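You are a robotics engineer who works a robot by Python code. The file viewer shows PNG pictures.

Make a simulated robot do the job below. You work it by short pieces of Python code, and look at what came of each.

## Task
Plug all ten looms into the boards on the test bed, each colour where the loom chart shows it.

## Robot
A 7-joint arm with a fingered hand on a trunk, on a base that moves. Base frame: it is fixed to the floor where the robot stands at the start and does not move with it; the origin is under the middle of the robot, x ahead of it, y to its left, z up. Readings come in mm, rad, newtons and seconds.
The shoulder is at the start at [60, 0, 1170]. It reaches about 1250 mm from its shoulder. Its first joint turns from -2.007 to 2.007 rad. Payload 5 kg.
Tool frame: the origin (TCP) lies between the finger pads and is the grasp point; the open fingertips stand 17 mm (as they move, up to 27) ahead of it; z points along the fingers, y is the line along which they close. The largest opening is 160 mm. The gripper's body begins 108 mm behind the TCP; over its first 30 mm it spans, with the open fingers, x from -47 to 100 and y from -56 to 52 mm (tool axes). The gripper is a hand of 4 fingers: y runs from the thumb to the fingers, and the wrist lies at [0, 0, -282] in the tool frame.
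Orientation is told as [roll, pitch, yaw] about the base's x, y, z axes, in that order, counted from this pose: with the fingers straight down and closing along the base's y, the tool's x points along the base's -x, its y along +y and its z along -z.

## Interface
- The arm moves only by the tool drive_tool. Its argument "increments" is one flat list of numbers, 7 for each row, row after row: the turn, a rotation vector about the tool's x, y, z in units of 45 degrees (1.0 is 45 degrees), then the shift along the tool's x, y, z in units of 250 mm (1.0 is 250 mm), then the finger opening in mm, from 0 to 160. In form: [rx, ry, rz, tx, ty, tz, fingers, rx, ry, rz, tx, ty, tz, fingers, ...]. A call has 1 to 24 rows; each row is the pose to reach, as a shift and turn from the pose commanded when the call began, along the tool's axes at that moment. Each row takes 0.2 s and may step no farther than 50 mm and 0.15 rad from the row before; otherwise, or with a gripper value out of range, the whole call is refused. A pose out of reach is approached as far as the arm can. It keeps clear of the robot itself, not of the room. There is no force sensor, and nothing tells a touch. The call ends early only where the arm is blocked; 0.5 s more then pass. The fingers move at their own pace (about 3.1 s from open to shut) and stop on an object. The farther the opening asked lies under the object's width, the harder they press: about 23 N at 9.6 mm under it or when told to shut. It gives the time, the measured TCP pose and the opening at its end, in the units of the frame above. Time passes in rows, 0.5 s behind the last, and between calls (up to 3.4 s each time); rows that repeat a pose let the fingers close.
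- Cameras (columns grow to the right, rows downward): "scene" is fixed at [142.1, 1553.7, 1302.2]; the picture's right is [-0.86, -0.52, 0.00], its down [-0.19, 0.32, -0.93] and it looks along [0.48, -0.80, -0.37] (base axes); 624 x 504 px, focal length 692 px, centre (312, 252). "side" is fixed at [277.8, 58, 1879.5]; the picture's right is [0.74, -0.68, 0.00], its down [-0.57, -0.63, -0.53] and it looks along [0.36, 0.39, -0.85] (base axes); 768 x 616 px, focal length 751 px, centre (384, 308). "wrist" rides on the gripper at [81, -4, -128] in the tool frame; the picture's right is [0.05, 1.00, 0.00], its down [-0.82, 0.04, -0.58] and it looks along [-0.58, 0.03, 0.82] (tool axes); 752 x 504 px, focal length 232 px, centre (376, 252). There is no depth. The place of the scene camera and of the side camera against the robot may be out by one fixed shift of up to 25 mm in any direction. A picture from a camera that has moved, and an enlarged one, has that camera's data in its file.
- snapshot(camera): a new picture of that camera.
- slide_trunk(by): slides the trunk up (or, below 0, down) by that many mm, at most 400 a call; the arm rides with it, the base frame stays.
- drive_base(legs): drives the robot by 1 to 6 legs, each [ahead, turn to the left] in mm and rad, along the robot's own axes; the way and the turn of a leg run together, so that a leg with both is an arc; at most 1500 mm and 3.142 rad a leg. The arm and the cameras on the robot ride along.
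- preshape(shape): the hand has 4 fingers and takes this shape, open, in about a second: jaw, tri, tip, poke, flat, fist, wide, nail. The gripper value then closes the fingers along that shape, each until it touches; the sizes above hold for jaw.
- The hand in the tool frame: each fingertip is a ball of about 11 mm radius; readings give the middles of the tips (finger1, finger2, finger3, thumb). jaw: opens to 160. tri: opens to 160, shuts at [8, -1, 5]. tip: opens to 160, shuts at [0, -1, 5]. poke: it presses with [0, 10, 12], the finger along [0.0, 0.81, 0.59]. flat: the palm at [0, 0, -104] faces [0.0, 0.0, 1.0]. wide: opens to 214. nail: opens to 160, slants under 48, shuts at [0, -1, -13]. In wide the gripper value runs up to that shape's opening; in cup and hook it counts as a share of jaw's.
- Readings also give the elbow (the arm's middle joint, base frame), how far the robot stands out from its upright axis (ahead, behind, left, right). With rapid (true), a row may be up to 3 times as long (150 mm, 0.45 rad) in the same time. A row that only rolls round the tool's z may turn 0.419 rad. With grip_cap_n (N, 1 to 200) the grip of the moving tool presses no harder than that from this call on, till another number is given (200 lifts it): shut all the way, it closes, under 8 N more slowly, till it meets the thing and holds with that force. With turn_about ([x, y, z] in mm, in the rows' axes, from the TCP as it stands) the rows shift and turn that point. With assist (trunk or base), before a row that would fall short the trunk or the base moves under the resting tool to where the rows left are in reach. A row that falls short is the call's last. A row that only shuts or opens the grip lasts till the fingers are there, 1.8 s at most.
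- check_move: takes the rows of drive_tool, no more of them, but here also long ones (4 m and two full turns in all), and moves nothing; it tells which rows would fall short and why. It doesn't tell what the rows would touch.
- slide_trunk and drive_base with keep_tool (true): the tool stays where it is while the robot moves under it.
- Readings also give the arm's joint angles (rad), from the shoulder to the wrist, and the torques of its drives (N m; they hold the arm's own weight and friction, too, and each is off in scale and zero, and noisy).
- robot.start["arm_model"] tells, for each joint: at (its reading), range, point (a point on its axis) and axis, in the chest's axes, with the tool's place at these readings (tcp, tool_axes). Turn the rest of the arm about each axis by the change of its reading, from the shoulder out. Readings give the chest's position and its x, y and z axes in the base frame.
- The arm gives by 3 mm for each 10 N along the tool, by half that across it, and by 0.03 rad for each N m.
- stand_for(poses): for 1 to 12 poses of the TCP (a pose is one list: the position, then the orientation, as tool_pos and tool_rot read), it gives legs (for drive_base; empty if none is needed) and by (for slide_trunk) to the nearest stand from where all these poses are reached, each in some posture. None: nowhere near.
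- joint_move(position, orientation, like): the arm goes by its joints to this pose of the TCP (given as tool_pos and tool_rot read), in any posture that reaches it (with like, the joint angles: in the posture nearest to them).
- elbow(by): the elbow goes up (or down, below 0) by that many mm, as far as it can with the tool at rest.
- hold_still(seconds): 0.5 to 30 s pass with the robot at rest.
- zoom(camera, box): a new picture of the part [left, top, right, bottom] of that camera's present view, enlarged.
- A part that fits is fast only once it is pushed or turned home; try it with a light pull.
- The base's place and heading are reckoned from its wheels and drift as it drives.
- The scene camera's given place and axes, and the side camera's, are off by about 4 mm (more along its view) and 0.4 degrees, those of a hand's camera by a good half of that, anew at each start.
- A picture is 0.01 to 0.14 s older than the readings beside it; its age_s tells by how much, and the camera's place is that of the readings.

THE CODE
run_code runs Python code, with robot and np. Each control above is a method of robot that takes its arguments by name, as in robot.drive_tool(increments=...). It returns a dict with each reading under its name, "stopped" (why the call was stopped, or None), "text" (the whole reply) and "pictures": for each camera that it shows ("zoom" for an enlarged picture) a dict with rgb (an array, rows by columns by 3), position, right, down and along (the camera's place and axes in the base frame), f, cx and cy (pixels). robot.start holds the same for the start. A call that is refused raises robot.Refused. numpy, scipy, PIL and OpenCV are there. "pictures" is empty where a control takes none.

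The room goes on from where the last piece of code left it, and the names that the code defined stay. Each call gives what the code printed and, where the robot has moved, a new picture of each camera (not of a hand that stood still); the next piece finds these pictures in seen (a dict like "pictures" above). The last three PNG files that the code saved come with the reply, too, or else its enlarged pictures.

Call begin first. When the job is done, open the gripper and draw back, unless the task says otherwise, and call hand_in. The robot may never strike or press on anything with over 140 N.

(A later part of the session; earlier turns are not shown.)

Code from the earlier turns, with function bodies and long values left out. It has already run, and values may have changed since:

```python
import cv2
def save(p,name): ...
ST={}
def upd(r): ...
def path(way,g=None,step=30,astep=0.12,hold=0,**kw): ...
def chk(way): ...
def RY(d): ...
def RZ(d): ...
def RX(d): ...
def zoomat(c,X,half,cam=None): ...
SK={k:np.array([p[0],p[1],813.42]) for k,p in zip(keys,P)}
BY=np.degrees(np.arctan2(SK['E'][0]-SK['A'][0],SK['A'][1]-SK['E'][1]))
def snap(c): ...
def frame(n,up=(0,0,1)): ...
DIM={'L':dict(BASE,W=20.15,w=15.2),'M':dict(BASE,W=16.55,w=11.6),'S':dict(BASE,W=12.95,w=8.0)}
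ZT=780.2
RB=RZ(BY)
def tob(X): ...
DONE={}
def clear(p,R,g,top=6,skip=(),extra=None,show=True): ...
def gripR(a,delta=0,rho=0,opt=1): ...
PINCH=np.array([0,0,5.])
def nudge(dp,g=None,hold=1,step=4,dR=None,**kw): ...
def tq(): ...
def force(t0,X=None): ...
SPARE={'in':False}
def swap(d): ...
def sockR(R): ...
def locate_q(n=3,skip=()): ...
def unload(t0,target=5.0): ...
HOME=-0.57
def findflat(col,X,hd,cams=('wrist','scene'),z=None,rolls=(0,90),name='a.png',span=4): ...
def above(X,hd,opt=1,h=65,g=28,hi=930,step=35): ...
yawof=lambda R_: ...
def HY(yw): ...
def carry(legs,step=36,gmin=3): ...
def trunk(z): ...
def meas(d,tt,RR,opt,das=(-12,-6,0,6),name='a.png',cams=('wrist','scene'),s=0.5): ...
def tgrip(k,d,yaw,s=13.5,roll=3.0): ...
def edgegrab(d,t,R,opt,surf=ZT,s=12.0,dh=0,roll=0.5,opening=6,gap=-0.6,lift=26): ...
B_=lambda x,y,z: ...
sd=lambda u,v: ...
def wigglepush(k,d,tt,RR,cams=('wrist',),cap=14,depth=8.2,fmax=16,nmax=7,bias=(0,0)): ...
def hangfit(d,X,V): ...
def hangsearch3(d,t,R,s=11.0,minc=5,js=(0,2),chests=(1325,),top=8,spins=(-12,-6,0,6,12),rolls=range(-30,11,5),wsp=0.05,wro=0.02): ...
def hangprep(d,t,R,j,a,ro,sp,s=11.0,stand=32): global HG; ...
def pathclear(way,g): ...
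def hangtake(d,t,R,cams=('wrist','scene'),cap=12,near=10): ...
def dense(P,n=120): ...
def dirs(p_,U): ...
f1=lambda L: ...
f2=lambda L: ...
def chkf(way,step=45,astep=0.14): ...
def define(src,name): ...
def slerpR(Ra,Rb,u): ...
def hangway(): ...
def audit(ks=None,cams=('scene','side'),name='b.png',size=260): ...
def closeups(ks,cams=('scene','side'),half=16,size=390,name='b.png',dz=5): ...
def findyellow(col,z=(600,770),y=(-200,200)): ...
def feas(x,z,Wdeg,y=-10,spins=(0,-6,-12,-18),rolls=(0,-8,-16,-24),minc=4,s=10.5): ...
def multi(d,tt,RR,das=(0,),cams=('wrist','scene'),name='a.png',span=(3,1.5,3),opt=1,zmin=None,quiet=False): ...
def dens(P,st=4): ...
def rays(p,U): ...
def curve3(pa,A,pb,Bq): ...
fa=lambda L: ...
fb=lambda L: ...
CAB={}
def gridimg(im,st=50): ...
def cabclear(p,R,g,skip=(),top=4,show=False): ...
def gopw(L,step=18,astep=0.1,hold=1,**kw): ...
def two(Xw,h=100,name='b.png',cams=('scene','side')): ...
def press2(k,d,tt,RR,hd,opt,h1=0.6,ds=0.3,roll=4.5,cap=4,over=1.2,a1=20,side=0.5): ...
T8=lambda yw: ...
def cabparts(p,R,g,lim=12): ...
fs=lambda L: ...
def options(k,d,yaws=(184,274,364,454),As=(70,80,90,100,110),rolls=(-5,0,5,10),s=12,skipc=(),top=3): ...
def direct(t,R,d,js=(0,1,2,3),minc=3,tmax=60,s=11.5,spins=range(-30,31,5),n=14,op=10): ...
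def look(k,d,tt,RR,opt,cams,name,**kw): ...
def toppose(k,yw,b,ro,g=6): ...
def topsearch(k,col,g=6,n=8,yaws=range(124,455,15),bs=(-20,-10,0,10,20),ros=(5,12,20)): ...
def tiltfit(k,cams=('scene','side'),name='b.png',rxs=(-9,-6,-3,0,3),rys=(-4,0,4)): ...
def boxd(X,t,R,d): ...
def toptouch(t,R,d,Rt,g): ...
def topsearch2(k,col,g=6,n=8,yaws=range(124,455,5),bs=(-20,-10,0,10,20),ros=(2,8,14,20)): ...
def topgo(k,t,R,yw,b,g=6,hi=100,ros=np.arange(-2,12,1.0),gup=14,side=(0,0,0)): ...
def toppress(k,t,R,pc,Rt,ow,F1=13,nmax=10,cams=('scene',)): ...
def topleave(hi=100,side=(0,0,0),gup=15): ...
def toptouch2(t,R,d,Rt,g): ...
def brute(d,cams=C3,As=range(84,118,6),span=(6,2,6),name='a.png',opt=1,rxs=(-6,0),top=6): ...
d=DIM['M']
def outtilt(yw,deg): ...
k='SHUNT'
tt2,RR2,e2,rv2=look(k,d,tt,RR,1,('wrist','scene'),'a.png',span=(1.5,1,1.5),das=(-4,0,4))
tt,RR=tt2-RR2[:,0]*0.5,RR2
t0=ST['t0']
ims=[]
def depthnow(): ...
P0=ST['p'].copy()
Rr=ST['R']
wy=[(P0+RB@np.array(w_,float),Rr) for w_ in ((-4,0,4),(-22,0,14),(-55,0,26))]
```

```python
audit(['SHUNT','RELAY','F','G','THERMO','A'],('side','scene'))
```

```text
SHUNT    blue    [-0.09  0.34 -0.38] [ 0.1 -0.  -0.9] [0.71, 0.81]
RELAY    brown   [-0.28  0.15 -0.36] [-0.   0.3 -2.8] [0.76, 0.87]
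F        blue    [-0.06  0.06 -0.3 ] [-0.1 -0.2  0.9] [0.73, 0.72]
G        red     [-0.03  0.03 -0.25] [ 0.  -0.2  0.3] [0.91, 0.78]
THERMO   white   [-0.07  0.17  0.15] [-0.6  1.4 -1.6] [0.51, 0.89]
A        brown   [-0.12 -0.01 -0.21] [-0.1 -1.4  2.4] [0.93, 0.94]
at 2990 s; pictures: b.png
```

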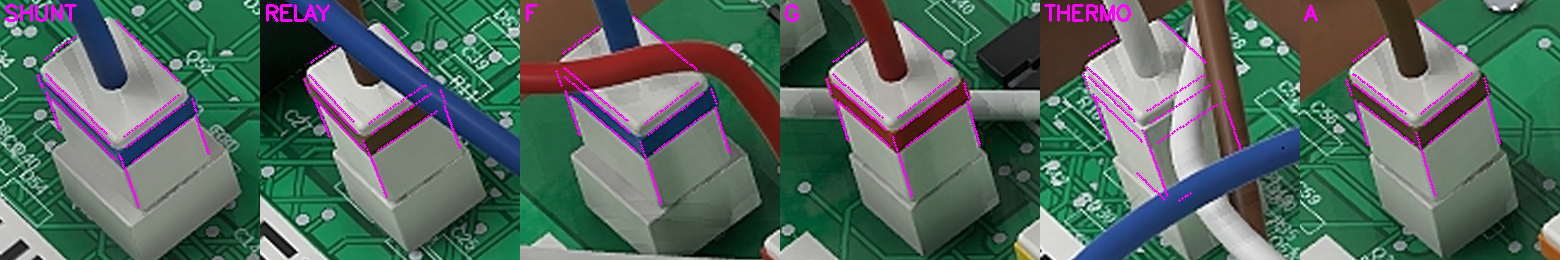

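```python
wy=[(B_(-235,-110,900),outtilt(184,18)),(B_(-190,-260,960),HY(190))]
s_=chk(wy); m=pathclear(wy,25); print(s_[:200],m); assert s_.startswith('every') and m[0]>3
path(wy,step=25,hold=1); print(ST['q'])
```

```text
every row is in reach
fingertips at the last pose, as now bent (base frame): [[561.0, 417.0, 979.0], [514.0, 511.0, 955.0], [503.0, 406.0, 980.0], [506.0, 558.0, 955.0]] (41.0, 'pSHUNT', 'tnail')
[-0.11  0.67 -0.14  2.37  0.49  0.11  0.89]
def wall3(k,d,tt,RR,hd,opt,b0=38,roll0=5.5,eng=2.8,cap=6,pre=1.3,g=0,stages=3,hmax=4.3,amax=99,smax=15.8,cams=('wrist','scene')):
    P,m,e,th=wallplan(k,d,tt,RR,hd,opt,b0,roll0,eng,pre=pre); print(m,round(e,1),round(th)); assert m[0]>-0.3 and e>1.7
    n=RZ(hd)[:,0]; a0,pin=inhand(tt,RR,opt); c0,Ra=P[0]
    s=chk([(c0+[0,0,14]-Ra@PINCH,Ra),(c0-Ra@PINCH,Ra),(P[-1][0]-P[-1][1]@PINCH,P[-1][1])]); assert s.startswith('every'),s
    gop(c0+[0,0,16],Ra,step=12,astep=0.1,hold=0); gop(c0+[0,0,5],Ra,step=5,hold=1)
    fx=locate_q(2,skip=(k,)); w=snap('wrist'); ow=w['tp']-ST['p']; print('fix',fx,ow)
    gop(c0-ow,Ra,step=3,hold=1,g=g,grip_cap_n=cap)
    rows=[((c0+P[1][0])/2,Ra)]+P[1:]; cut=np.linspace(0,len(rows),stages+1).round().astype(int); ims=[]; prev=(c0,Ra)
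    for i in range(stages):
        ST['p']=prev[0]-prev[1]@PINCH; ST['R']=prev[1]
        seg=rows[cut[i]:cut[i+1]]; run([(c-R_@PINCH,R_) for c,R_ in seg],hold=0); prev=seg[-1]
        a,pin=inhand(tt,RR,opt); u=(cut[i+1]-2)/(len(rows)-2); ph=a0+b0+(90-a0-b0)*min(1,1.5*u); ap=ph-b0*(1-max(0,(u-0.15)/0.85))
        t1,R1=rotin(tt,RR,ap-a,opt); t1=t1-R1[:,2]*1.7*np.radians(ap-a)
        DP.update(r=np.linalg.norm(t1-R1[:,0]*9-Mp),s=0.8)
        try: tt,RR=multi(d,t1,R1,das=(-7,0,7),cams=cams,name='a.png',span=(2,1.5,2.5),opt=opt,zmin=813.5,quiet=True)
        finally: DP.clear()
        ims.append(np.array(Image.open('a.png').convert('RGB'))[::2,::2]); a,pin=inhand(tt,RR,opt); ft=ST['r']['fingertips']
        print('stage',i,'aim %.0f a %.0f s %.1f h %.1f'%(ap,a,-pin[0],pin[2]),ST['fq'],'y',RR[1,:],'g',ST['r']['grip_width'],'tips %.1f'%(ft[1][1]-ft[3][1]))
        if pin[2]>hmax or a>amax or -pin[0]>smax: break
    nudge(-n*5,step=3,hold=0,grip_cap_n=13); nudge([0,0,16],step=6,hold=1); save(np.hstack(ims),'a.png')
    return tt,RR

at 2993 s; pictures: scene, wrist, side
```

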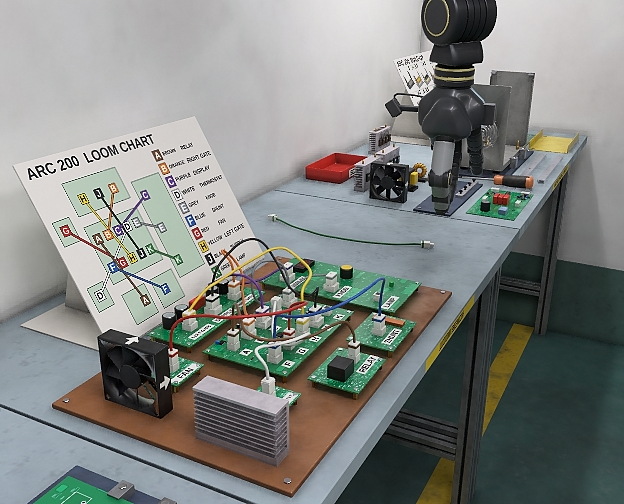

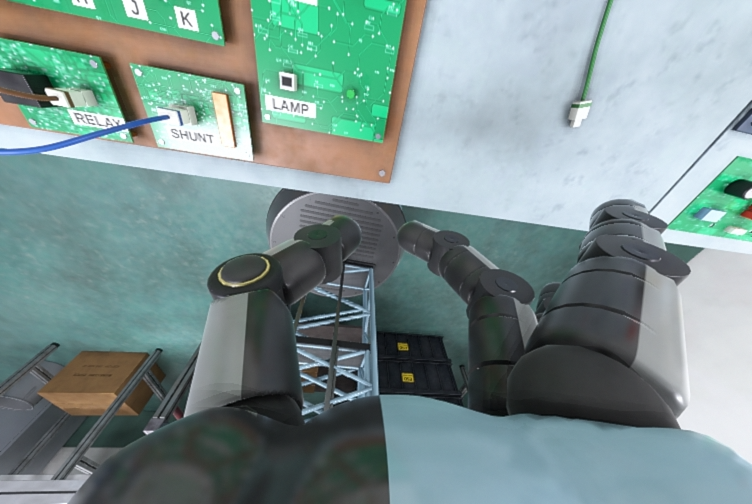

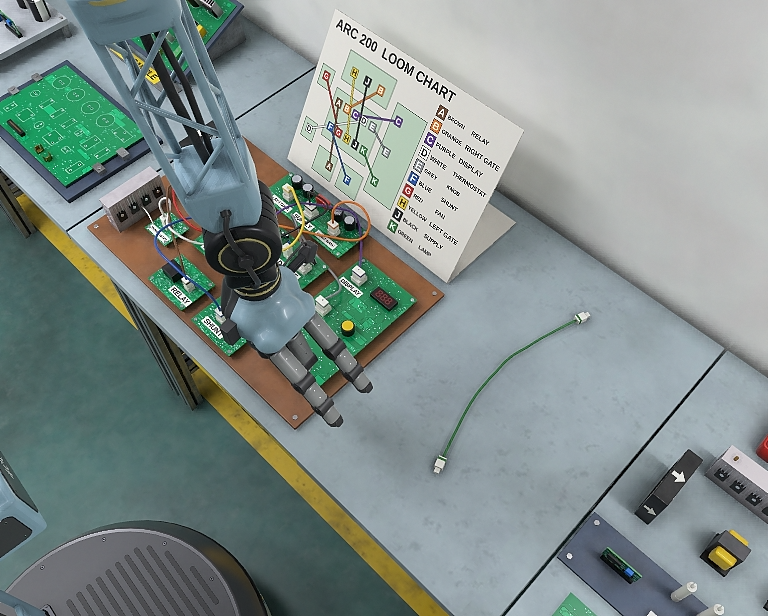

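```python
col='green'; X=np.array([620,314.5,ZT+6]); hd=201
trunk(1150); print(ST['q'])
above(X,hd,1); print(ST['q'])
locate_q(); d,t,R=findflat(col,X,hd,span=6)
pa=zoomat('scene',B_(-130,20,860),110); pb=zoomat('side',B_(-130,20,860),120)
save(np.hstack([cv2.resize(pa['rgb'],(936,756)),cv2.resize(pb['rgb'],(943,756))]),'b.png'); print(pa['rgb'].shape,pb['rgb'].shape)
```

```text
trunk None 1148.6 [-0.46  0.29 -0.54  2.37  0.22  0.52  1.13]
[-0.46  0.29 -0.54  2.37  0.22  0.52  1.13]
[ 0.14  0.69 -0.33  2.    0.38  0.49  0.47]
[614.84 312.26 785.97] bed [-100.02 -487.3   785.97] heading -158 slant -0 roll -0 W 12.95 [0.98, 0.93]
(504, 624, 3) (616, 768, 3)
at 2999 s; pictures: scene, wrist, side, a.png, b.png
```

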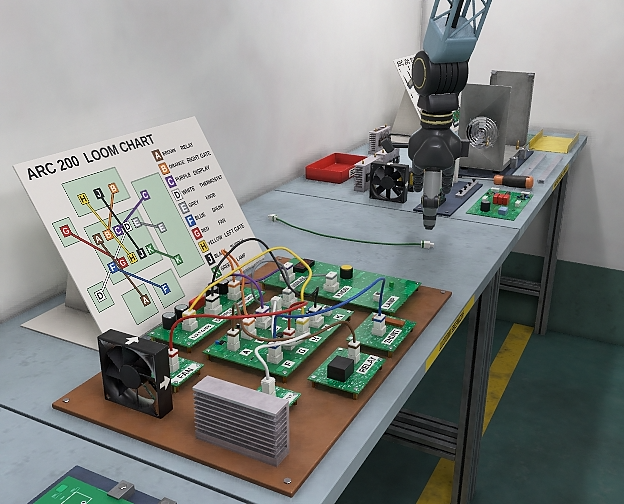

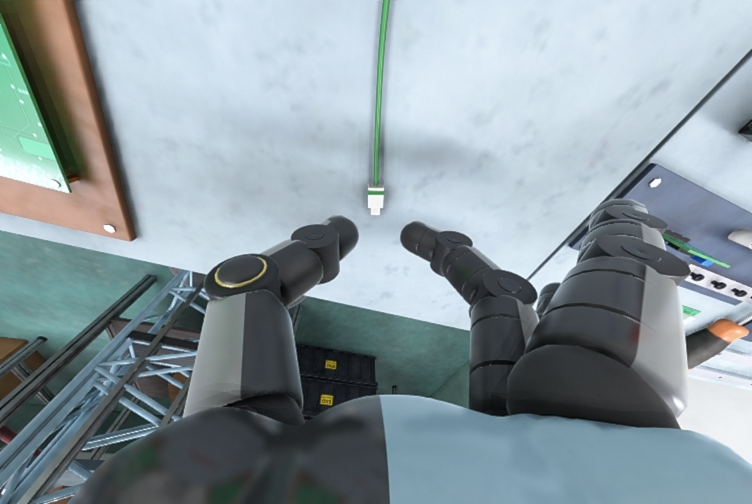

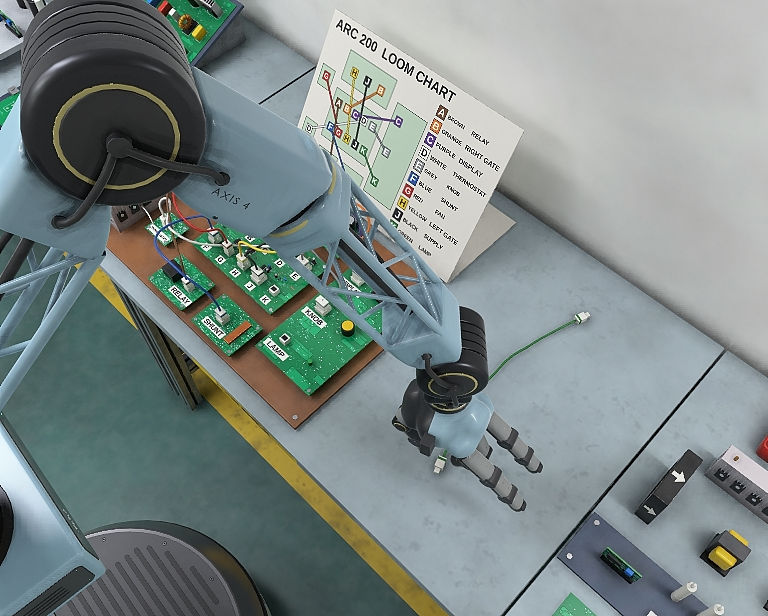

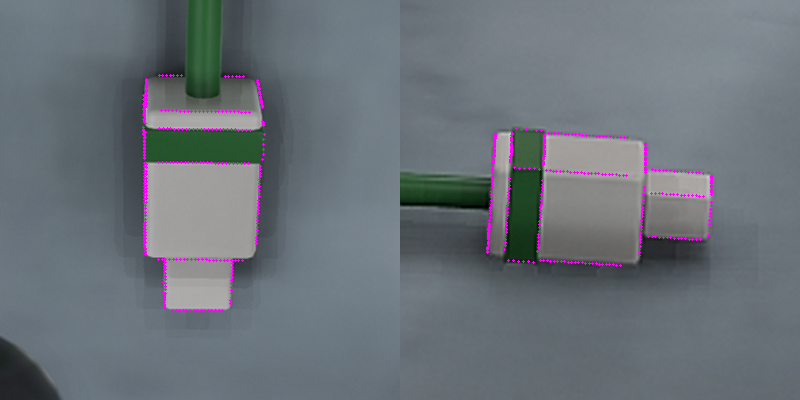

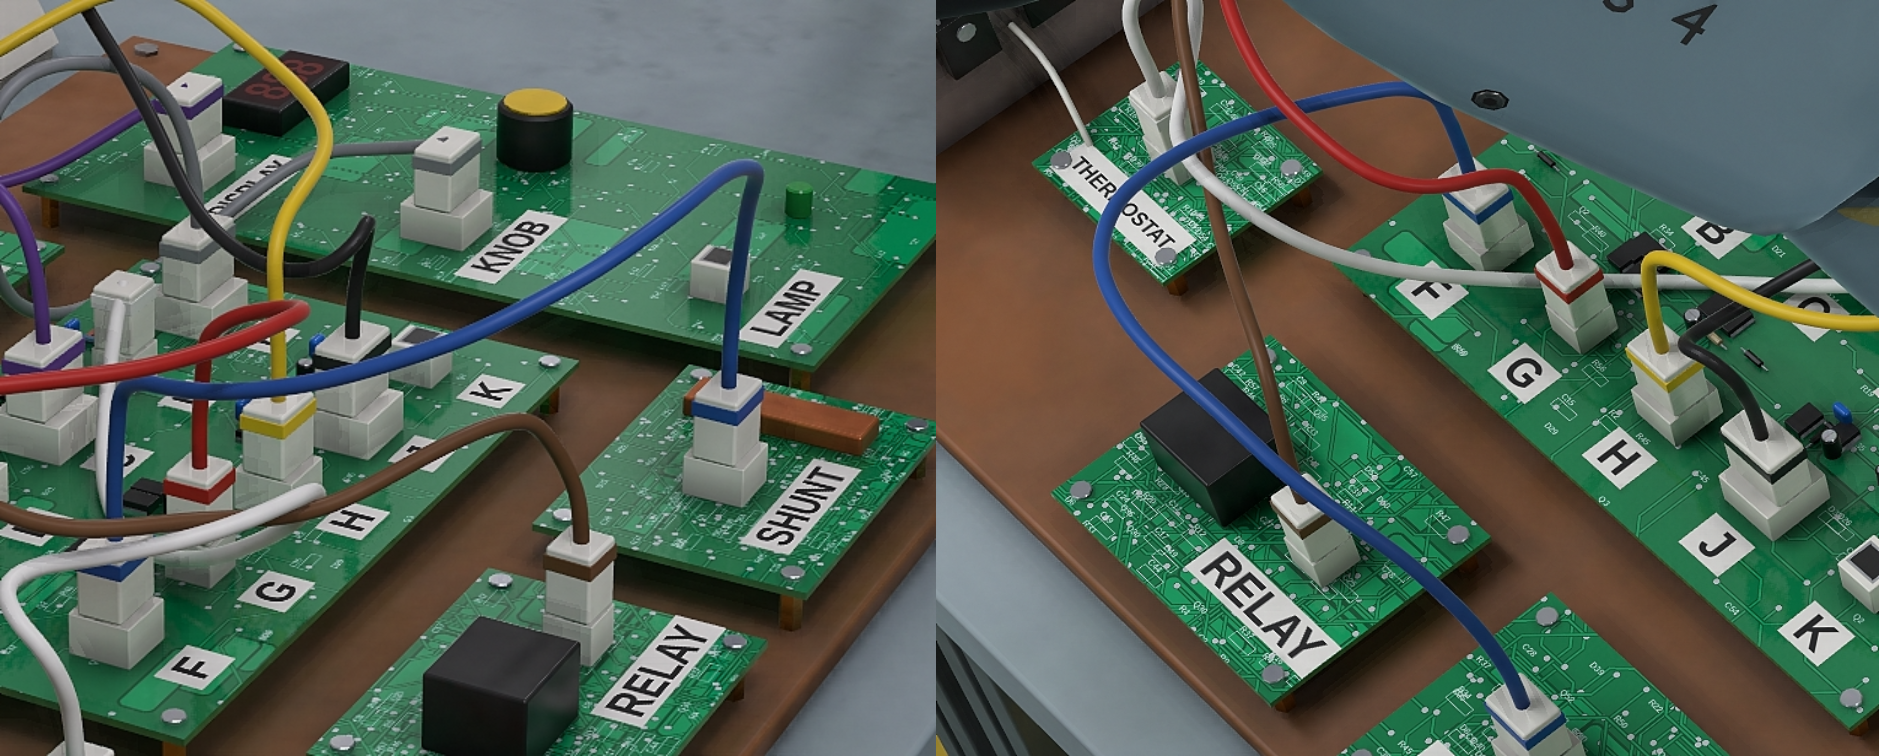

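```python
A_=np.array([(115,535),(115,470),(118,400),(135,382),(200,386),(270,384),(340,376),(420,355),(500,318),(580,270),(660,213),(720,172),(748,165),(755,185),(742,250),(733,320),(728,385)],float)/1.5
B__=(np.array([(1467,170),(1455,125),(1435,98),(1400,90),(1330,99),(1260,118),(1190,147),(1130,190),(1102,240),(1105,290),(1140,340),(1200,400),(1280,470),(1370,535),(1450,600),(1500,655),(1524,705)],float)-[936,0])*(616/756)
CAB['blue']=curve3(pa,A_,pb,B__); print([tuple(int(v) for v in tob(x[:3]))+(round(x[3],1),) for x in CAB['blue'][::8]])
options('K',DIM['S'],top=4)
options('LAMP',DIM['S'],top=2)
```

```text
[(-68, 81, 834, np.float64(1.4)), (-68, 79, 857, np.float64(0.1)), (-80, 84, 876, np.float64(0.2)), (-102, 91, 883, np.float64(0.2)), (-125, 92, 891, np.float64(0.2)), (-146, 87, 899, np.float64(0.2)), (-164, 75, 909, np.float64(0.2)), (-178, 58, 918, np.float64(0.2)), (-186, 36, 924, np.float64(0.1)), (-187, 12, 922, np.float64(0.2)), (-185, -9, 915, np.float64(0.2)), (-179, -29, 902, np.float64(0.2)), (-172, -45, 886, np.float64(0.1)), (-167, -55, 865, np.float64(0.1)), (-164, -59, 842, np.float64(0.1))]
yaw 184
   (-8.6, 70, 0, 184, [(-8.6, 'black', 'tj'), (-7.9, 'pJ', 'ttip'), (-6.2, 'black', 'tmid')])
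   (-9.3, 70, -5, 184, [(-9.3, 'pKNOB', 'sp30'), (-6.4, 'black', 'tj'), (-6.3, 'pJ', 'ttip')])
   (-10.6, 70, 5, 184, [(-10.6, 'black', 'tj'), (-9.4, 'black', 'tmid'), (-9.4, 'pJ', 'ttip')])
   (-11.3, 110, 5, 184, [(-11.3, 'pKNOB', 'sp30'), (-10.9, 'yellow', 'tmid'), (-9.8, 'black', 'tmid')])
   upright [(-14.1, 90, 0, 184, [(-14.1, 'yellow', 'tprox'), (-13.0, 'yellow', 'tprox'), (-10.4, 'pKNOB', 'sp30')])]
yaw 274
   (-7.5, 100, 0, 274, [(-7.5, 'grey', 'sp30'), (-7.3, 'yellow', 'fmid'), (-5.8, 'yellow', 'fprox')])
   (-8.5, 80, 5, 274, [(-8.5, 'black', 'sp30'), (-7.3, 'black', 'sp30'), (-3.6, 'yellow', 'fmid')])
   (-9.0, 110, 10, 274, [(-9.0, 'grey', 'sp30'), (-8.6, 'yellow', 'sp30'), (-7.0, 'yellow', 'sp-30')])
   (-9.2, 80, 0, 274, [(-9.2, 'black', 'sp30'), (-7.9, 'black', 'sp30'), (-5.5, 'yellow', 'sp30')])
   upright [(-13.5, 90, 0, 274, [(-13.5, 'yellow', 'fprox'), (-13.3, 'yellow', 'fprox'), (-11.6, 'yellow', 'fmid')])]
yaw 364
   (-5.3, 110, 10, 364, [(-5.3, 'black', 'fj'), (-3.5, 'pJ', 'ftip'), (-1.9, 'black', 'fj')])
   (-6.9, 90, 10, 364, [(-6.9, 'black', 'fj'), (-3.0, 'pJ', 'ftip'), (-2.7, 'black', 'fj')])
   (-6.9, 100, 10, 364, [(-6.9, 'black', 'fj'), (-3.1, 'pJ', 'ftip'), (-2.7, 'black', 'fj')])
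   (-7.4, 110, 5, 364, [(-7.4, 'black', 'fj'), (-5.6, 'pJ', 'ftip'), (-5.1, 'black', 'fj')])
   upright [(-10.8, 90, 0, 364, [(-10.8, 'black', 'fmid'), (-8.4, 'black', 'fmid'), (-7.2, 'black', 'fj')])]
yaw 454
   (-6.0, 70, 5, 454, [(-6.0, 'black', 'tprox'), (-5.7, 'pSHUNT', 'sp-30'), (-3.8, 'black', 'tprox')])
   (-6.6, 110, 0, 454, [(-6.6, 'blue', 'sp-30'), (-2.2, 'yellow', 'tprox'), (-1.5, 'pSHUNT', 'sp-30')])
   (-7.0, 110, 10, 454, [(-7.0, 'blue', 'sp-30'), (-3.4, 'yellow', 'tprox'), (-0.1, 'mid', 'tnail')])
   (-8.4, 110, 5, 454, [(-8.4, 'blue', 'sp-30'), (-3.9, 'yellow', 'tprox'), (1.2, 'mid', 'tnail')])
   upright [(-16.7, 90, 0, 454, [(-16.7, 'yellow', 'tprox'), (-15.7, 'yellow', 'tprox'), (-13.4, 'yellow', 'tmid')])]
yaw 184
   (22.2, 90, 0, 184, [(22.2, 'bed', 'tnail'), (22.4, 'bed', 'tnail'), (39.9, 'led', 'ftip')])
   (21.3, 80, 0, 184, [(21.3, 'bed', 'tnail'), (21.5, 'bed', 'tnail'), (39.9, 'led', 'ftip')])
   upright [(22.2, 90, 0, 184, [(22.2, 'bed', 'tnail'), (22.4, 'bed', 'tnail'), (39.9, 'led', 'ftip')])]
yaw 274
   (15.5, 110, 10, 274, [(15.5, 'pKNOB', 'sp30'), (16.6, 'blue', 'cam'), (16.6, 'blue', 'cam')])
   (15.0, 80, 10, 274, [(15.0, 'pKNOB', 'sp-30'), (17.6, 'bed', 'tnail'), (22.9, 'grey', 'sp30')])
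   upright [(9.9, 90, 0, 274, [(9.9, 'pKNOB', 'sp30'), (16.9, 'grey', 'sp30'), (22.2, 'bed', 'tnail')])]
yaw 364
   (6.1, 90, 10, 364, [(6.1, 'pSHUNT', 'spn30'), (7.2, 'blue', 'spn30'), (7.8, 'blue', 'sp30')])
   (1.6, 90, 5, 364, [(1.6, 'pSHUNT', 'sp30'), (6.2, 'black', 'sp-30'), (6.6, 'blue', 'sp30')])
   upright [(-0.9, 90, 0, 364, [(-0.9, 'pSHUNT', 'sp30'), (5.9, 'blue', 'sp30'), (6.9, 'black', 'sp-30')])]
yaw 454
   (22.2, 90, 0, 454, [(22.2, 'bed', 'tnail'), (22.5, 'bed', 'tnail'), (42.2, 'bed', 'tnail')])
   (21.3, 100, 0, 454, [(21.3, 'bed', 'tnail'), (21.5, 'bed', 'tnail'), (41.3, 'bed', 'tnail')])
   upright [(22.2, 90, 0, 454, [(22.2, 'bed', 'tnail'), (22.5, 'bed', 'tnail'), (42.2, 'bed', 'tnail')])]
at 2999 s; pictures: none, as the robot has not moved
```

```python
for c_ in ('black','yellow','grey'): print(c_,[tuple(int(v) for v in tob(x[:3])) for x in CAB[c_][::max(1,len(CAB[c_])//18)]])
print(DIM['S'])
import time
def wideopt(k,d,yaws=(184,274,364,454),As=range(50,131,10),rolls=range(-25,26,5),sps=(-12,0,12),s=13.5,skipc=(),top=6,op=4):
    allo={}
    for yw in yaws:
        dd=d if (yw-4)%180==0 else swap(d); out=[]
        Q=sockR(frame(RZ(yw)[:,0])@RY(90)) if (yw-4)%180==0 else tgrip(k,dd,yw-4)[3]
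        for sp in sps:
          for a in As:
            for ro in rolls:
                Rt=Q@RX(sp)@gripR(a,0,0,1)@RX(-3-ro); p=SK[k]+[0,0,HOME+s]-Rt@PINCH; mr=[];mc=[]
                for sp_,g_ in ((True,dd['W']-4),(False,dd['W']+op)):
                    SPARE['in']=sp_; o=[m for m in clear(p,Rt,g_,skip=('s'+k,),show=False) if not(m[1]=='mainb' and m[2] in('tnail','fnail','ttip','ftip'))]; mr.append(o[0]); 
                    if o[0][0]<-1: break
                    mc.append(cabclear(p,Rt,g_,skip=skipc)[0][:3])
                else: out.append((min(min(m[0] for m in mr),min(m[0] for m in mc)+4),a,ro,sp,round(yawof(Rt)),mr,mc))
        out.sort(key=lambda o:-o[0]); print('yaw',yw,len(out)); allo[yw]=out
        for o in out[:top]: print('  ',o)
    SPARE['in']=False; return allo
t_=time.time(); AO=wideopt('K',DIM['S'],sps=(0,)); print(time.time()-t_)
```

```text
black [(90, 0, 833), (89, -1, 851), (87, -6, 868), (87, -20, 879), (83, -34, 889), (79, -50, 896), (74, -66, 901), (61, -78, 903), (44, -75, 900), (29, -68, 893), (15, -59, 886), (1, -50, 878), (-11, -41, 870), (-25, -31, 863), (-40, -23, 857), (-57, -21, 857), (-72, -26, 861), (-70, -38, 855), (-68, -40, 838)]
yellow [(90, 57, 832), (84, 46, 845), (78, 35, 857), (73, 19, 864), (66, 4, 870), (58, -10, 876), (49, -25, 882), (41, -40, 887), (31, -54, 893), (20, -68, 896), (6, -78, 896), (-9, -81, 890), (-26, -77, 884), (-39, -67, 880), (-51, -53, 880), (-57, -37, 878), (-63, -21, 879), (-66, -5, 872), (-67, 0, 855), (-67, 0, 837)]
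grey [(0, -79, 832), (2, -77, 850), (5, -73, 867), (12, -63, 880), (19, -48, 885), (26, -32, 882), (31, -25, 867), (33, -28, 849), (35, -35, 833), (35, -46, 819), (33, -61, 810), (32, -78, 803), (30, -95, 802), (27, -113, 803), (25, -131, 805), (19, -147, 809), (8, -160, 815), (-7, -165, 821), (-24, -163, 826)]
{'L': 17.9, 'T': 11.5, 'l': 8.05, 't': 5.55, 'b0': 12.0, 'b1': 15.9, 'e': 0.2, 'W': 12.95, 'w': 8.0}
yaw 184 0
yaw 274 53
   (6.0, 50, 25, 0, 274, [(11.7, 'sJ', 'tnail'), (11.1, 'sJ', 'tnail')], [(2.0, 'yellow', 'sp30'), (20.5, 'black', 'sp30')])
   (5.8, 50, 20, 0, 274, [(11.5, 'mid', 'fnail'), (12.7, 'sJ', 'tnail')], [(1.8, 'yellow', 'sp30'), (13.2, 'black', 'sp30')])
   (5.3, 50, 15, 0, 274, [(10.3, 'mid', 'fnail'), (11.1, 'mid', 'fnail')], [(1.3, 'grey', 'sp30'), (8.8, 'black', 'sp30')])
   (4.1, 50, 10, 0, 274, [(9.3, 'mid', 'fnail'), (9.5, 'mid', 'fnail')], [(0.1, 'grey', 'sp30'), (8.9, 'black', 'sp30')])
   (3.3, 50, 5, 0, 274, [(3.3, 'mainb', 'spn-30'), (8.0, 'mid', 'fnail')], [(-0.6, 'grey', 'sp30'), (9.5, 'black', 'sp30')])
   (-2.0, 100, 25, 0, 274, [(10.8, 'mid', 'fnail'), (7.8, 'pSHUNT', 'tprox')], [(-3.3, 'yellow', 'fmid'), (-6.0, 'yellow', 'fmid')])
yaw 364 27
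   (3.4, 90, 25, 0, 364, [(6.0, 'pJ', 'ftip'), (3.4, 'pJ', 'ftip')], [(4.8, 'yellow', 'fmid'), (2.6, 'black', 'fj')])
   (3.3, 100, 25, 0, 364, [(5.9, 'pJ', 'ftip'), (3.3, 'pJ', 'ftip')], [(5.6, 'black', 'fj'), (2.5, 'black', 'fj')])
   (3.1, 110, 25, 0, 364, [(5.7, 'pJ', 'ftip'), (3.1, 'pJ', 'ftip')], [(1.8, 'yellow', 'sp-30'), (3.5, 'black', 'fj')])
   (2.8, 120, 25, 0, 364, [(5.4, 'pJ', 'ftip'), (2.8, 'pJ', 'ftip')], [(-0.2, 'yellow', 'sp-30'), (5.9, 'black', 'fj')])
   (2.6, 130, 25, 0, 364, [(5.1, 'pJ', 'ftip'), (2.6, 'pJ', 'ftip')], [(2.3, 'yellow', 'sp-30'), (0.2, 'blue', 'spp30')])
   (2.0, 90, 20, 0, 364, [(4.5, 'pJ', 'ftip'), (2.0, 'pJ', 'ftip')], [(2.7, 'yellow', 'fmid'), (-0.5, 'black', 'fj')])
yaw 454 27
   (1.2, 120, 10, 0, 454, [(2.9, 'mid', 'tnail'), (1.2, 'mid', 'tnail')], [(-2.6, 'blue', 'sp-30'), (6.9, 'grey', 'tprox')])
   (1.0, 130, 10, 0, 454, [(2.7, 'mid', 'tnail'), (1.0, 'mid', 'tnail')], [(3.2, 'blue', 'sp-30'), (12.1, 'grey', 'tprox')])
   (0.4, 120, 20, 0, 454, [(2.8, 'mid', 'ttip'), (0.4, 'pE', 'tmid')], [(0.0, 'grey', 'tprox'), (-0.7, 'grey', 'tprox')])
   (0.3999999999999999, 130, 5, 0, 454, [(0.8, 'shunt', 'spn30'), (2.7, 'mid', 'tnail')], [(-3.6, 'blue', 'sp-30'), (17.0, 'grey', 'tprox')])
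   (-0.3, 120, 15, 0, 454, [(3.3, 'mid', 'tnail'), (-0.3, 'mid', 'tnail')], [(2.2, 'blue', 'spn-30'), (2.7, 'grey', 'tprox')])
   (-0.5, 110, 15, 0, 454, [(3.2, 'mid', 'tnail'), (-0.5, 'mid', 'tnail')], [(-1.6, 'blue', 'sp-30'), (-2.5, 'grey', 'tprox')])
2.9721899032592773
at 2999 s; pictures: none, as the robot has not moved
```

```python
dS=DIM['S']; dt=swap(dS)
def tpose(k,yaw,a,ro,s=13.0,up=0):
    Q=tgrip(k,dt,yaw-4)[3]; Rt=Q@gripR(a,0,0,1)@RX(-3-ro); return SK[k]+[0,0,HOME+s+up]-Rt@PINCH,Rt,Q
for a in (40,45,50,55,60,65):
    for ro in (3,6,9):
        p_,R_,Q=tpose('K',274,a,ro); o=[]
        for sp_,g_ in ((True,7.5),(False,15.5)):
            SPARE['in']=sp_; o.append(([m for m in clear(p_,R_,g_,skip=('sK',),show=False) if not(m[1]=='mainb' and m[2] in('tnail','fnail','ttip','ftip'))][:2],cabparts(p_,R_,g_,lim=4)))
        print(a,ro,o[0],'\n        open',o[1])
print('LAMP')
for yw in (274,454):
  for a in (50,55,60,65):
    for ro in (6,9):
        p_,R_,Q=tpose('LAMP',yw,a,ro,up=1.5); o=[]
        for sp_,g_ in ((True,7.5),(False,20)):
            SPARE['in']=sp_; o.append((clear(p_,R_,g_,skip=('sLAMP',),show=False)[0],cabparts(p_,R_,g_,lim=8)))
        print(yw,a,ro,o)
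SPARE['in']=False
```

```text
40 3 ([(-3.7, 'mainb', 'sp-30'), (1.6, 'mainb', 'spn-30')], [(-5.8, 'grey', 'sp-30', (28, -107, 803)), (3.4, 'grey', 'sp30', (5, -73, 867)), (3.5, 'grey', 'spn-30', (30, -95, 802))]) 
        open ([(6.3, 'mid', 'fnail'), (9.7, 'pDISPLAY', 'sp-30')], [])
40 6 ([(-0.5, 'mainb', 'sp-30'), (1.5, 'mainb', 'spn-30')], [(-2.7, 'grey', 'sp-30', (27, -110, 803)), (3.9, 'grey', 'sp30', (5, -73, 867))]) 
        open ([(7.2, 'mid', 'fnail'), (8.1, 'pDISPLAY', 'sp-30')], [])
40 9 ([(2.5, 'mainb', 'spn-30'), (3.4, 'mainb', 'sp-30')], [(0.2, 'grey', 'sp-30', (27, -116, 804))]) 
        open ([(6.6, 'pDISPLAY', 'sp-30'), (8.1, 'mid', 'fnail')], [])
45 3 ([(-1.3, 'mainb', 'sp-30'), (1.6, 'mainb', 'spn-30')], [(-3.4, 'grey', 'sp-30', (28, -107, 803)), (1.4, 'grey', 'sp30', (6, -72, 869)), (4.0, 'grey', 'spn-30', (28, -101, 803))]) 
        open ([(6.8, 'mid', 'fnail'), (9.3, 'mid', 'ftip')], [])
45 6 ([(2.0, 'mainb', 'spn-30'), (2.4, 'mainb', 'sp-30')], [(-0.1, 'grey', 'sp-30', (27, -113, 803)), (1.8, 'grey', 'sp30', (6, -72, 869))]) 
        open ([(7.6, 'mid', 'fnail'), (10.2, 'mid', 'ftip')], [])
45 9 ([(5.4, 'mainb', 'spn-30'), (6.6, 'mainb', 'sp-30')], [(2.4, 'grey', 'sp30', (6, -72, 869)), (3.1, 'grey', 'sp-30', (27, -116, 804))]) 
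        open ([(8.6, 'mid', 'fnail'), (9.7, 'pDISPLAY', 'sp-30')], [])
50 3 ([(1.3, 'mainb', 'sp-30'), (1.6, 'mainb', 'spn-30')], [(-1.1, 'grey', 'sp-30', (27, -110, 803)), (-0.6, 'grey', 'sp30', (7, -71, 872)), (2.1, 'yellow', 'spp30', (-1, -81, 894)), (3.1, 'yellow', 'sp30', (1, -80, 895))]) 
        open ([(7.1, 'mid', 'fnail'), (9.3, 'mid', 'ftip')], [])
50 6 ([(4.0, 'mainb', 'spn-30'), (5.3, 'mainb', 'sp-30')], [(-0.3, 'grey', 'sp30', (7, -71, 872)), (2.6, 'grey', 'sp-30', (27, -113, 803)), (2.7, 'yellow', 'sp30', (1, -80, 895)), (3.7, 'yellow', 'spp30', (-1, -81, 894))]) 
        open ([(7.9, 'mid', 'fnail'), (10.2, 'mid', 'ftip')], [])
50 9 ([(8.5, 'mainb', 'spn-30'), (8.8, 'mid', 'fnail')], [(0.1, 'grey', 'sp30', (7, -71, 872)), (2.5, 'yellow', 'sp30', (-1, -81, 894))]) 
        open ([(8.8, 'mid', 'fnail'), (11.1, 'mid', 'ftip')], [])
55 3 ([(2.7, 'mainb', 'spn-30'), (3.9, 'mainb', 'sp-30')], [(-3.8, 'yellow', 'spp30', (1, -80, 895)), (-2.9, 'grey', 'sp30', (7, -71, 872)), (-1.9, 'yellow', 'sp30', (1, -80, 895)), (1.5, 'grey', 'sp-30', (27, -110, 803))]) 
        open ([(7.2, 'mid', 'fnail'), (9.3, 'mid', 'ftip')], [])
55 6 ([(6.7, 'mainb', 'spn-30'), (8.2, 'mainb', 'sp-30')], [(-2.9, 'grey', 'sp30', (7, -71, 872)), (-2.3, 'yellow', 'sp30', (1, -80, 895)), (-2.0, 'yellow', 'spp30', (-1, -81, 894))]) 
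        open ([(8.1, 'mid', 'fnail'), (10.3, 'mid', 'ftip')], [])
55 9 ([(8.9, 'mid', 'fnail'), (10.8, 'mid', 'ftip')], [(-2.7, 'grey', 'sp30', (7, -71, 872)), (-2.5, 'yellow', 'sp30', (1, -80, 895)), (0.7, 'yellow', 'spp30', (-1, -81, 894))]) 
        open ([(9.0, 'mid', 'fnail'), (11.2, 'mid', 'ftip')], [])
60 3 ([(4.8, 'mainb', 'spn-30'), (6.6, 'mainb', 'sp-30')], [(-9.4, 'yellow', 'spp30', (1, -80, 895)), (-6.7, 'yellow', 'sp30', (1, -80, 895)), (-5.3, 'grey', 'sp30', (8, -70, 874))]) 
        open ([(7.2, 'mid', 'fnail'), (9.3, 'mid', 'ftip')], [(-0.4, 'yellow', 'spp30', (8, -77, 897)), (1.3, 'yellow', 'sp30', (11, -75, 898)), (1.5, 'black', 'sp30', (33, -70, 896))])
60 6 ([(8.6, 'mid', 'fnail'), (10.1, 'mid', 'ftip')], [(-7.5, 'yellow', 'spp30', (1, -80, 895)), (-7.2, 'yellow', 'sp30', (1, -80, 895)), (-5.5, 'grey', 'sp30', (8, -70, 874))]) 
        open ([(8.1, 'mid', 'fnail'), (10.3, 'mid', 'ftip')], [(1.3, 'black', 'sp30', (33, -70, 896)), (2.0, 'yellow', 'sp30', (11, -75, 898)), (2.1, 'yellow', 'spp30', (6, -78, 896))])
60 9 ([(9.0, 'mid', 'fnail'), (10.8, 'mid', 'ftip')], [(-7.9, 'yellow', 'sp30', (1, -80, 895)), (-5.5, 'grey', 'sp30', (8, -70, 874)), (-4.2, 'yellow', 'spp30', (-1, -81, 894))]) 
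        open ([(9.0, 'mid', 'fnail'), (11.2, 'mid', 'ftip')], [(0.7, 'black', 'sp30', (36, -72, 897)), (3.0, 'yellow', 'sp30', (11, -75, 898))])
65 3 ([(7.5, 'mainb', 'spn-30'), (8.1, 'mid', 'fnail')], [(-14.0, 'yellow', 'spp30', (3, -79, 895)), (-11.3, 'yellow', 'sp30', (3, -79, 895)), (-8.0, 'grey', 'sp30', (9, -68, 877)), (2.8, 'black', 'sp30', (15, -59, 886))]) 
        open ([(7.1, 'mid', 'fnail'), (9.3, 'mid', 'ftip')], [(-5.5, 'yellow', 'spp30', (11, -75, 898)), (-4.0, 'yellow', 'sp30', (13, -74, 898)), (-2.7, 'black', 'sp30', (31, -69, 894))])
65 6 ([(8.4, 'mid', 'fnail'), (10.1, 'mid', 'ftip')], [(-10.9, 'yellow', 'spp30', (1, -80, 895)), (-10.4, 'yellow', 'sp30', (3, -79, 895)), (-8.3, 'grey', 'sp30', (9, -68, 877)), (3.0, 'black', 'sp30', (15, -59, 886))]) 
        open ([(7.9, 'mid', 'fnail'), (10.2, 'mid', 'ftip')], [(-3.3, 'yellow', 'sp30', (13, -74, 898)), (-3.0, 'black', 'sp30', (31, -69, 894)), (-2.3, 'yellow', 'spp30', (8, -77, 897))])
65 9 ([(8.8, 'mid', 'fnail'), (10.8, 'mid', 'ftip')], [(-10.3, 'yellow', 'sp30', (1, -80, 895)), (-8.3, 'grey', 'sp30', (9, -68, 877)), (-6.7, 'yellow', 'spp30', (-1, -81, 894)), (2.9, 'black', 'sp30', (15, -59, 886))]) 
        open ([(8.8, 'mid', 'fnail'), (11.1, 'mid', 'ftip')], [(-3.6, 'black', 'sp30', (33, -70, 896)), (-2.2, 'yellow', 'sp30', (13, -74, 898)), (1.5, 'yellow', 'spp30', (6, -78, 896))])
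LAMP
274 50 6 [((1.4, 'knob', 'sp-30'), []), ((7.0, 'dispb', 'tnail'), [])]
274 50 9 [((1.4, 'knob', 'sp-30'), []), ((6.1, 'dispb', 'tnail'), [])]
274 55 6 [((3.6, 'knob', 'sp-30'), []), ((6.6, 'dispb', 'tnail'), [])]
274 55 9 [((3.6, 'knob', 'sp-30'), []), ((5.7, 'dispb', 'tnail'), [])]
274 60 6 [((5.4, 'knob', 'sp-30'), []), ((6.4, 'dispb', 'tnail'), [])]
274 60 9 [((5.4, 'knob', 'sp-30'), []), ((5.4, 'dispb', 'tnail'), [])]
274 65 6 [((6.9, 'knob', 'sp-30'), []), ((6.2, 'dispb', 'tnail'), [])]
274 65 9 [((6.4, 'dispb', 'tnail'), []), ((5.2, 'dispb', 'tnail'), [])]
454 50 6 [((7.8, 'dispb', 'tnail'), [(6.3, 'yellow', 'palm-25', (-53, -51, 881))]), ((7.0, 'dispb', 'tnail'), [(6.3, 'yellow', 'palm-25', (-53, -51, 881))])]
454 50 9 [((7.1, 'dispb', 'tnail'), [(2.8, 'yellow', 'palm-25', (-51, -53, 880))]), ((6.1, 'dispb', 'tnail'), [(2.8, 'yellow', 'palm-25', (-51, -53, 880))])]
454 55 6 [((7.4, 'dispb', 'tnail'), []), ((6.6, 'dispb', 'tnail'), [])]
454 55 9 [((6.8, 'dispb', 'tnail'), []), ((5.7, 'dispb', 'tnail'), [])]
454 60 6 [((7.2, 'dispb', 'tnail'), []), ((6.4, 'dispb', 'tnail'), [])]
454 60 9 [((6.5, 'dispb', 'tnail'), []), ((5.4, 'dispb', 'tnail'), [])]
454 65 6 [((7.1, 'dispb', 'tnail'), []), ((6.2, 'dispb', 'tnail'), [])]
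454 65 9 [((6.4, 'dispb', 'tnail'), []), ((5.2, 'dispb', 'tnail'), [])]
at 2999 s; pictures: none, as the robot has not moved
```

```python
trunk(915); print(ST['q'])
locate_q(); d,t,R=findflat(col,t-R[:,0]*5,202,span=2)
tt,RR=edgegrab(d,t,R,1)
```

```text
trunk None 917.6 [ 0.    0.36 -0.49  1.9   0.18  0.9   0.63]
[ 0.    0.36 -0.49  1.9   0.18  0.9   0.63]
[615.12 311.83 785.76] bed [ -99.76 -487.74  785.76] heading -158 slant -0 roll -0 W 12.95 [0.98, 0.93]
[(-0.4, 'table', 'tnail'), (-0.2, 'table', 'fnail'), (2.0, 'table', 'ftip')]
camera offset [-0.26  1.21 -0.2 ] [0.98] False
closed 11.7
bed [-100.59 -486.09  811.45] n [-0.95 -0.31  0.01] [0.84, 0.7] a=-0.5 pinch [-11.78   0.95   7.62] y [-0.01  1.   -0.04] g 11.7
at 3011 s; pictures: scene, wrist, side, a.png, b.png
```

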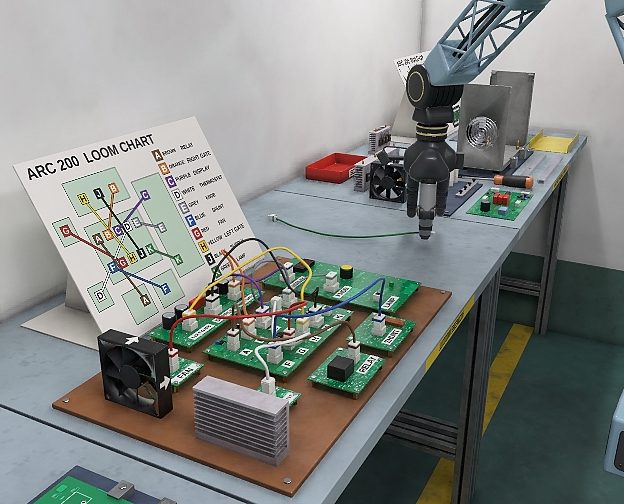

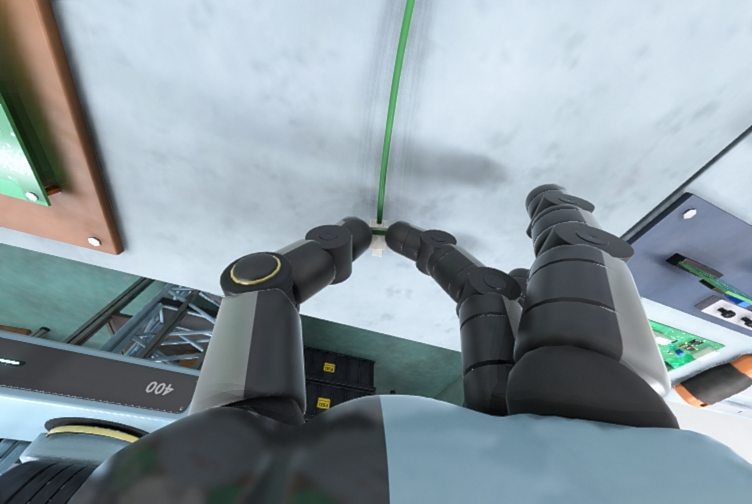

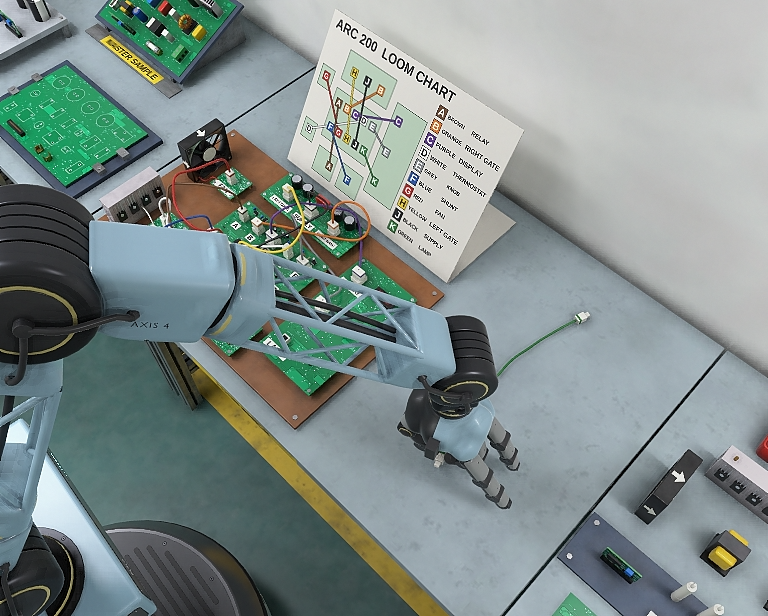

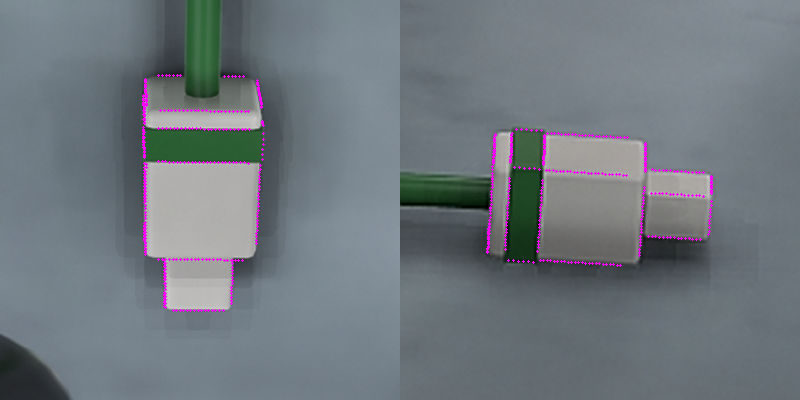

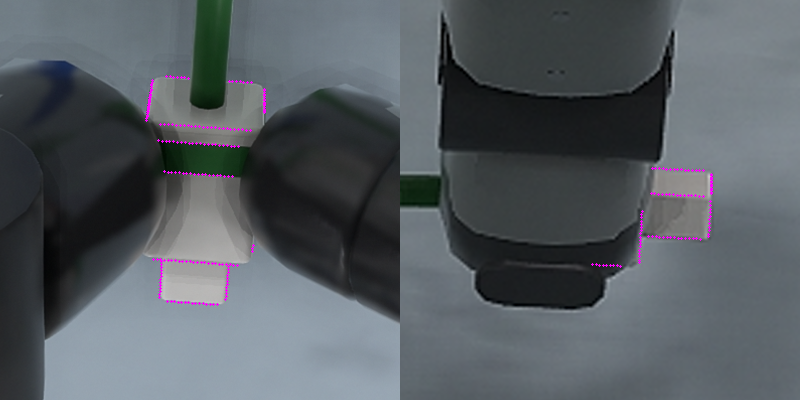

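```python
carry([[((665,325,930),198),((720,338,1070),192),((750,345,1195),188)]])
upd(robot.hold_still(seconds=1.0)); print(ST['q'])
carry([[((735,505,1195),184),((735,515,1130),184),((680,572,1010),184),((605,622,890),184)]]); print(ST['q'])
locate_q(); tt,RR=meas(d,tt,RR,1,das=(-15,-7,0,7),s=0.7)
```

```text
g 11.7 [ 0.01  0.5  -0.53  0.91  0.21  1.76  0.99]
g 11.5 [-0.47  0.19 -0.36  1.99  0.03  0.97  1.58]
bed [-100.92 -178.4   878.44] n [-1.   -0.01  0.05] [0.95, 0.91] a=-2.6 pinch [-11.26   1.17   7.55] y [ 0.01  1.   -0.09] g 11.5
at 3019 s; pictures: scene, wrist, side, a.png
```

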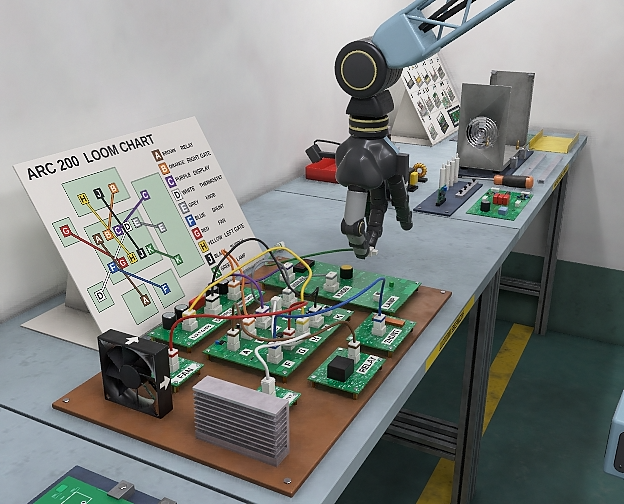

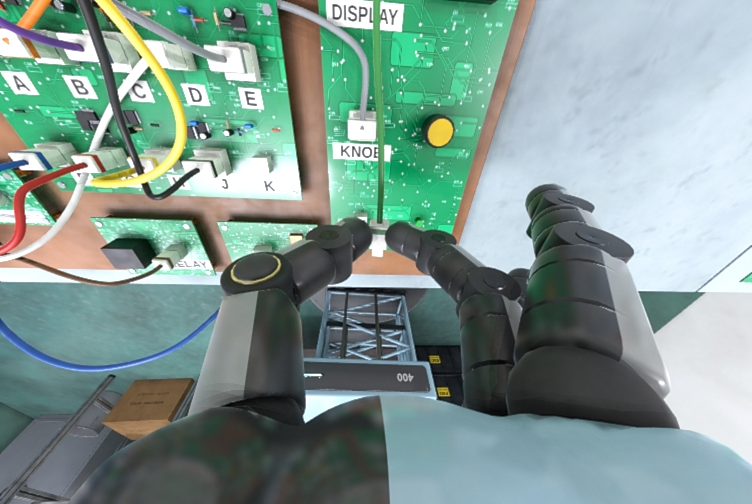

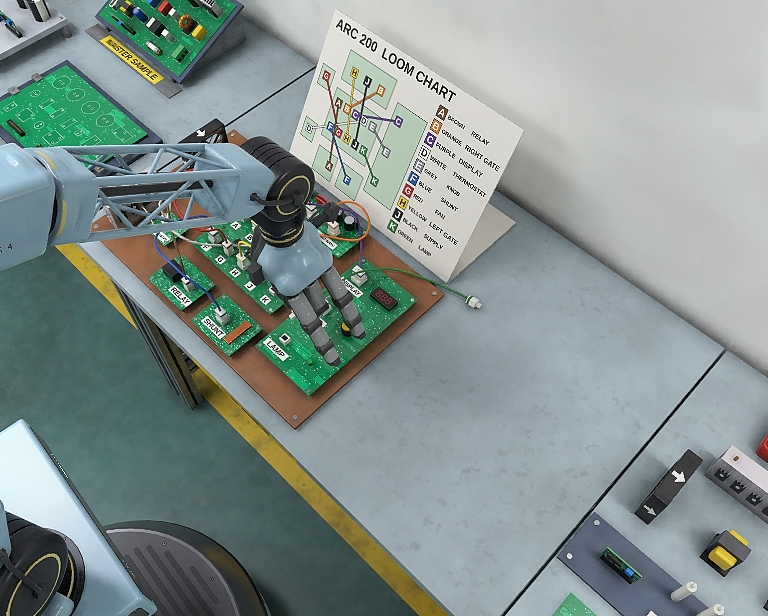

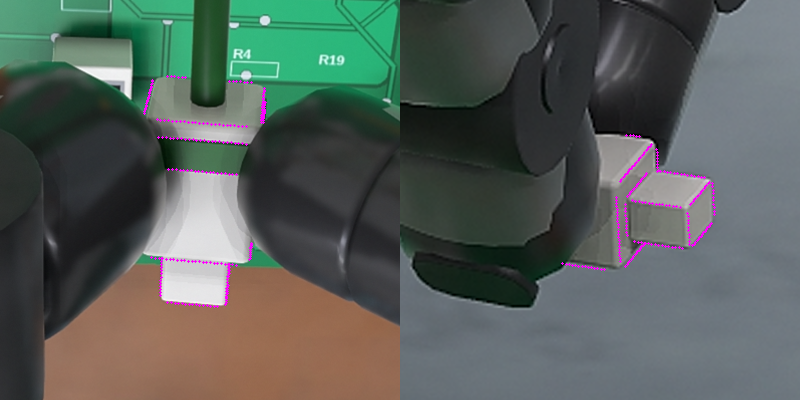

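```python
tt,RR=press2('LAMP',d,tt,RR,180+BY,1)
locate_q(); tt,RR=meas(d,tt,RR,1,das=(-12,-6,0,6),s=1.0)
```

```text
h1 0.6
ow [-1.98  1.62  0.95]
g 10.1 12.2
g 10.9 h 0.0
bed [-129.96 -166.9   831.72] n [-1.    0.02 -0.02] [0.94, 0.74] a=20.9 pinch [-13.43   1.11  -1.47] y [-0.02  1.    0.05] g 7.5
at 3028 s; pictures: scene, wrist, side, b.png, a.png
```

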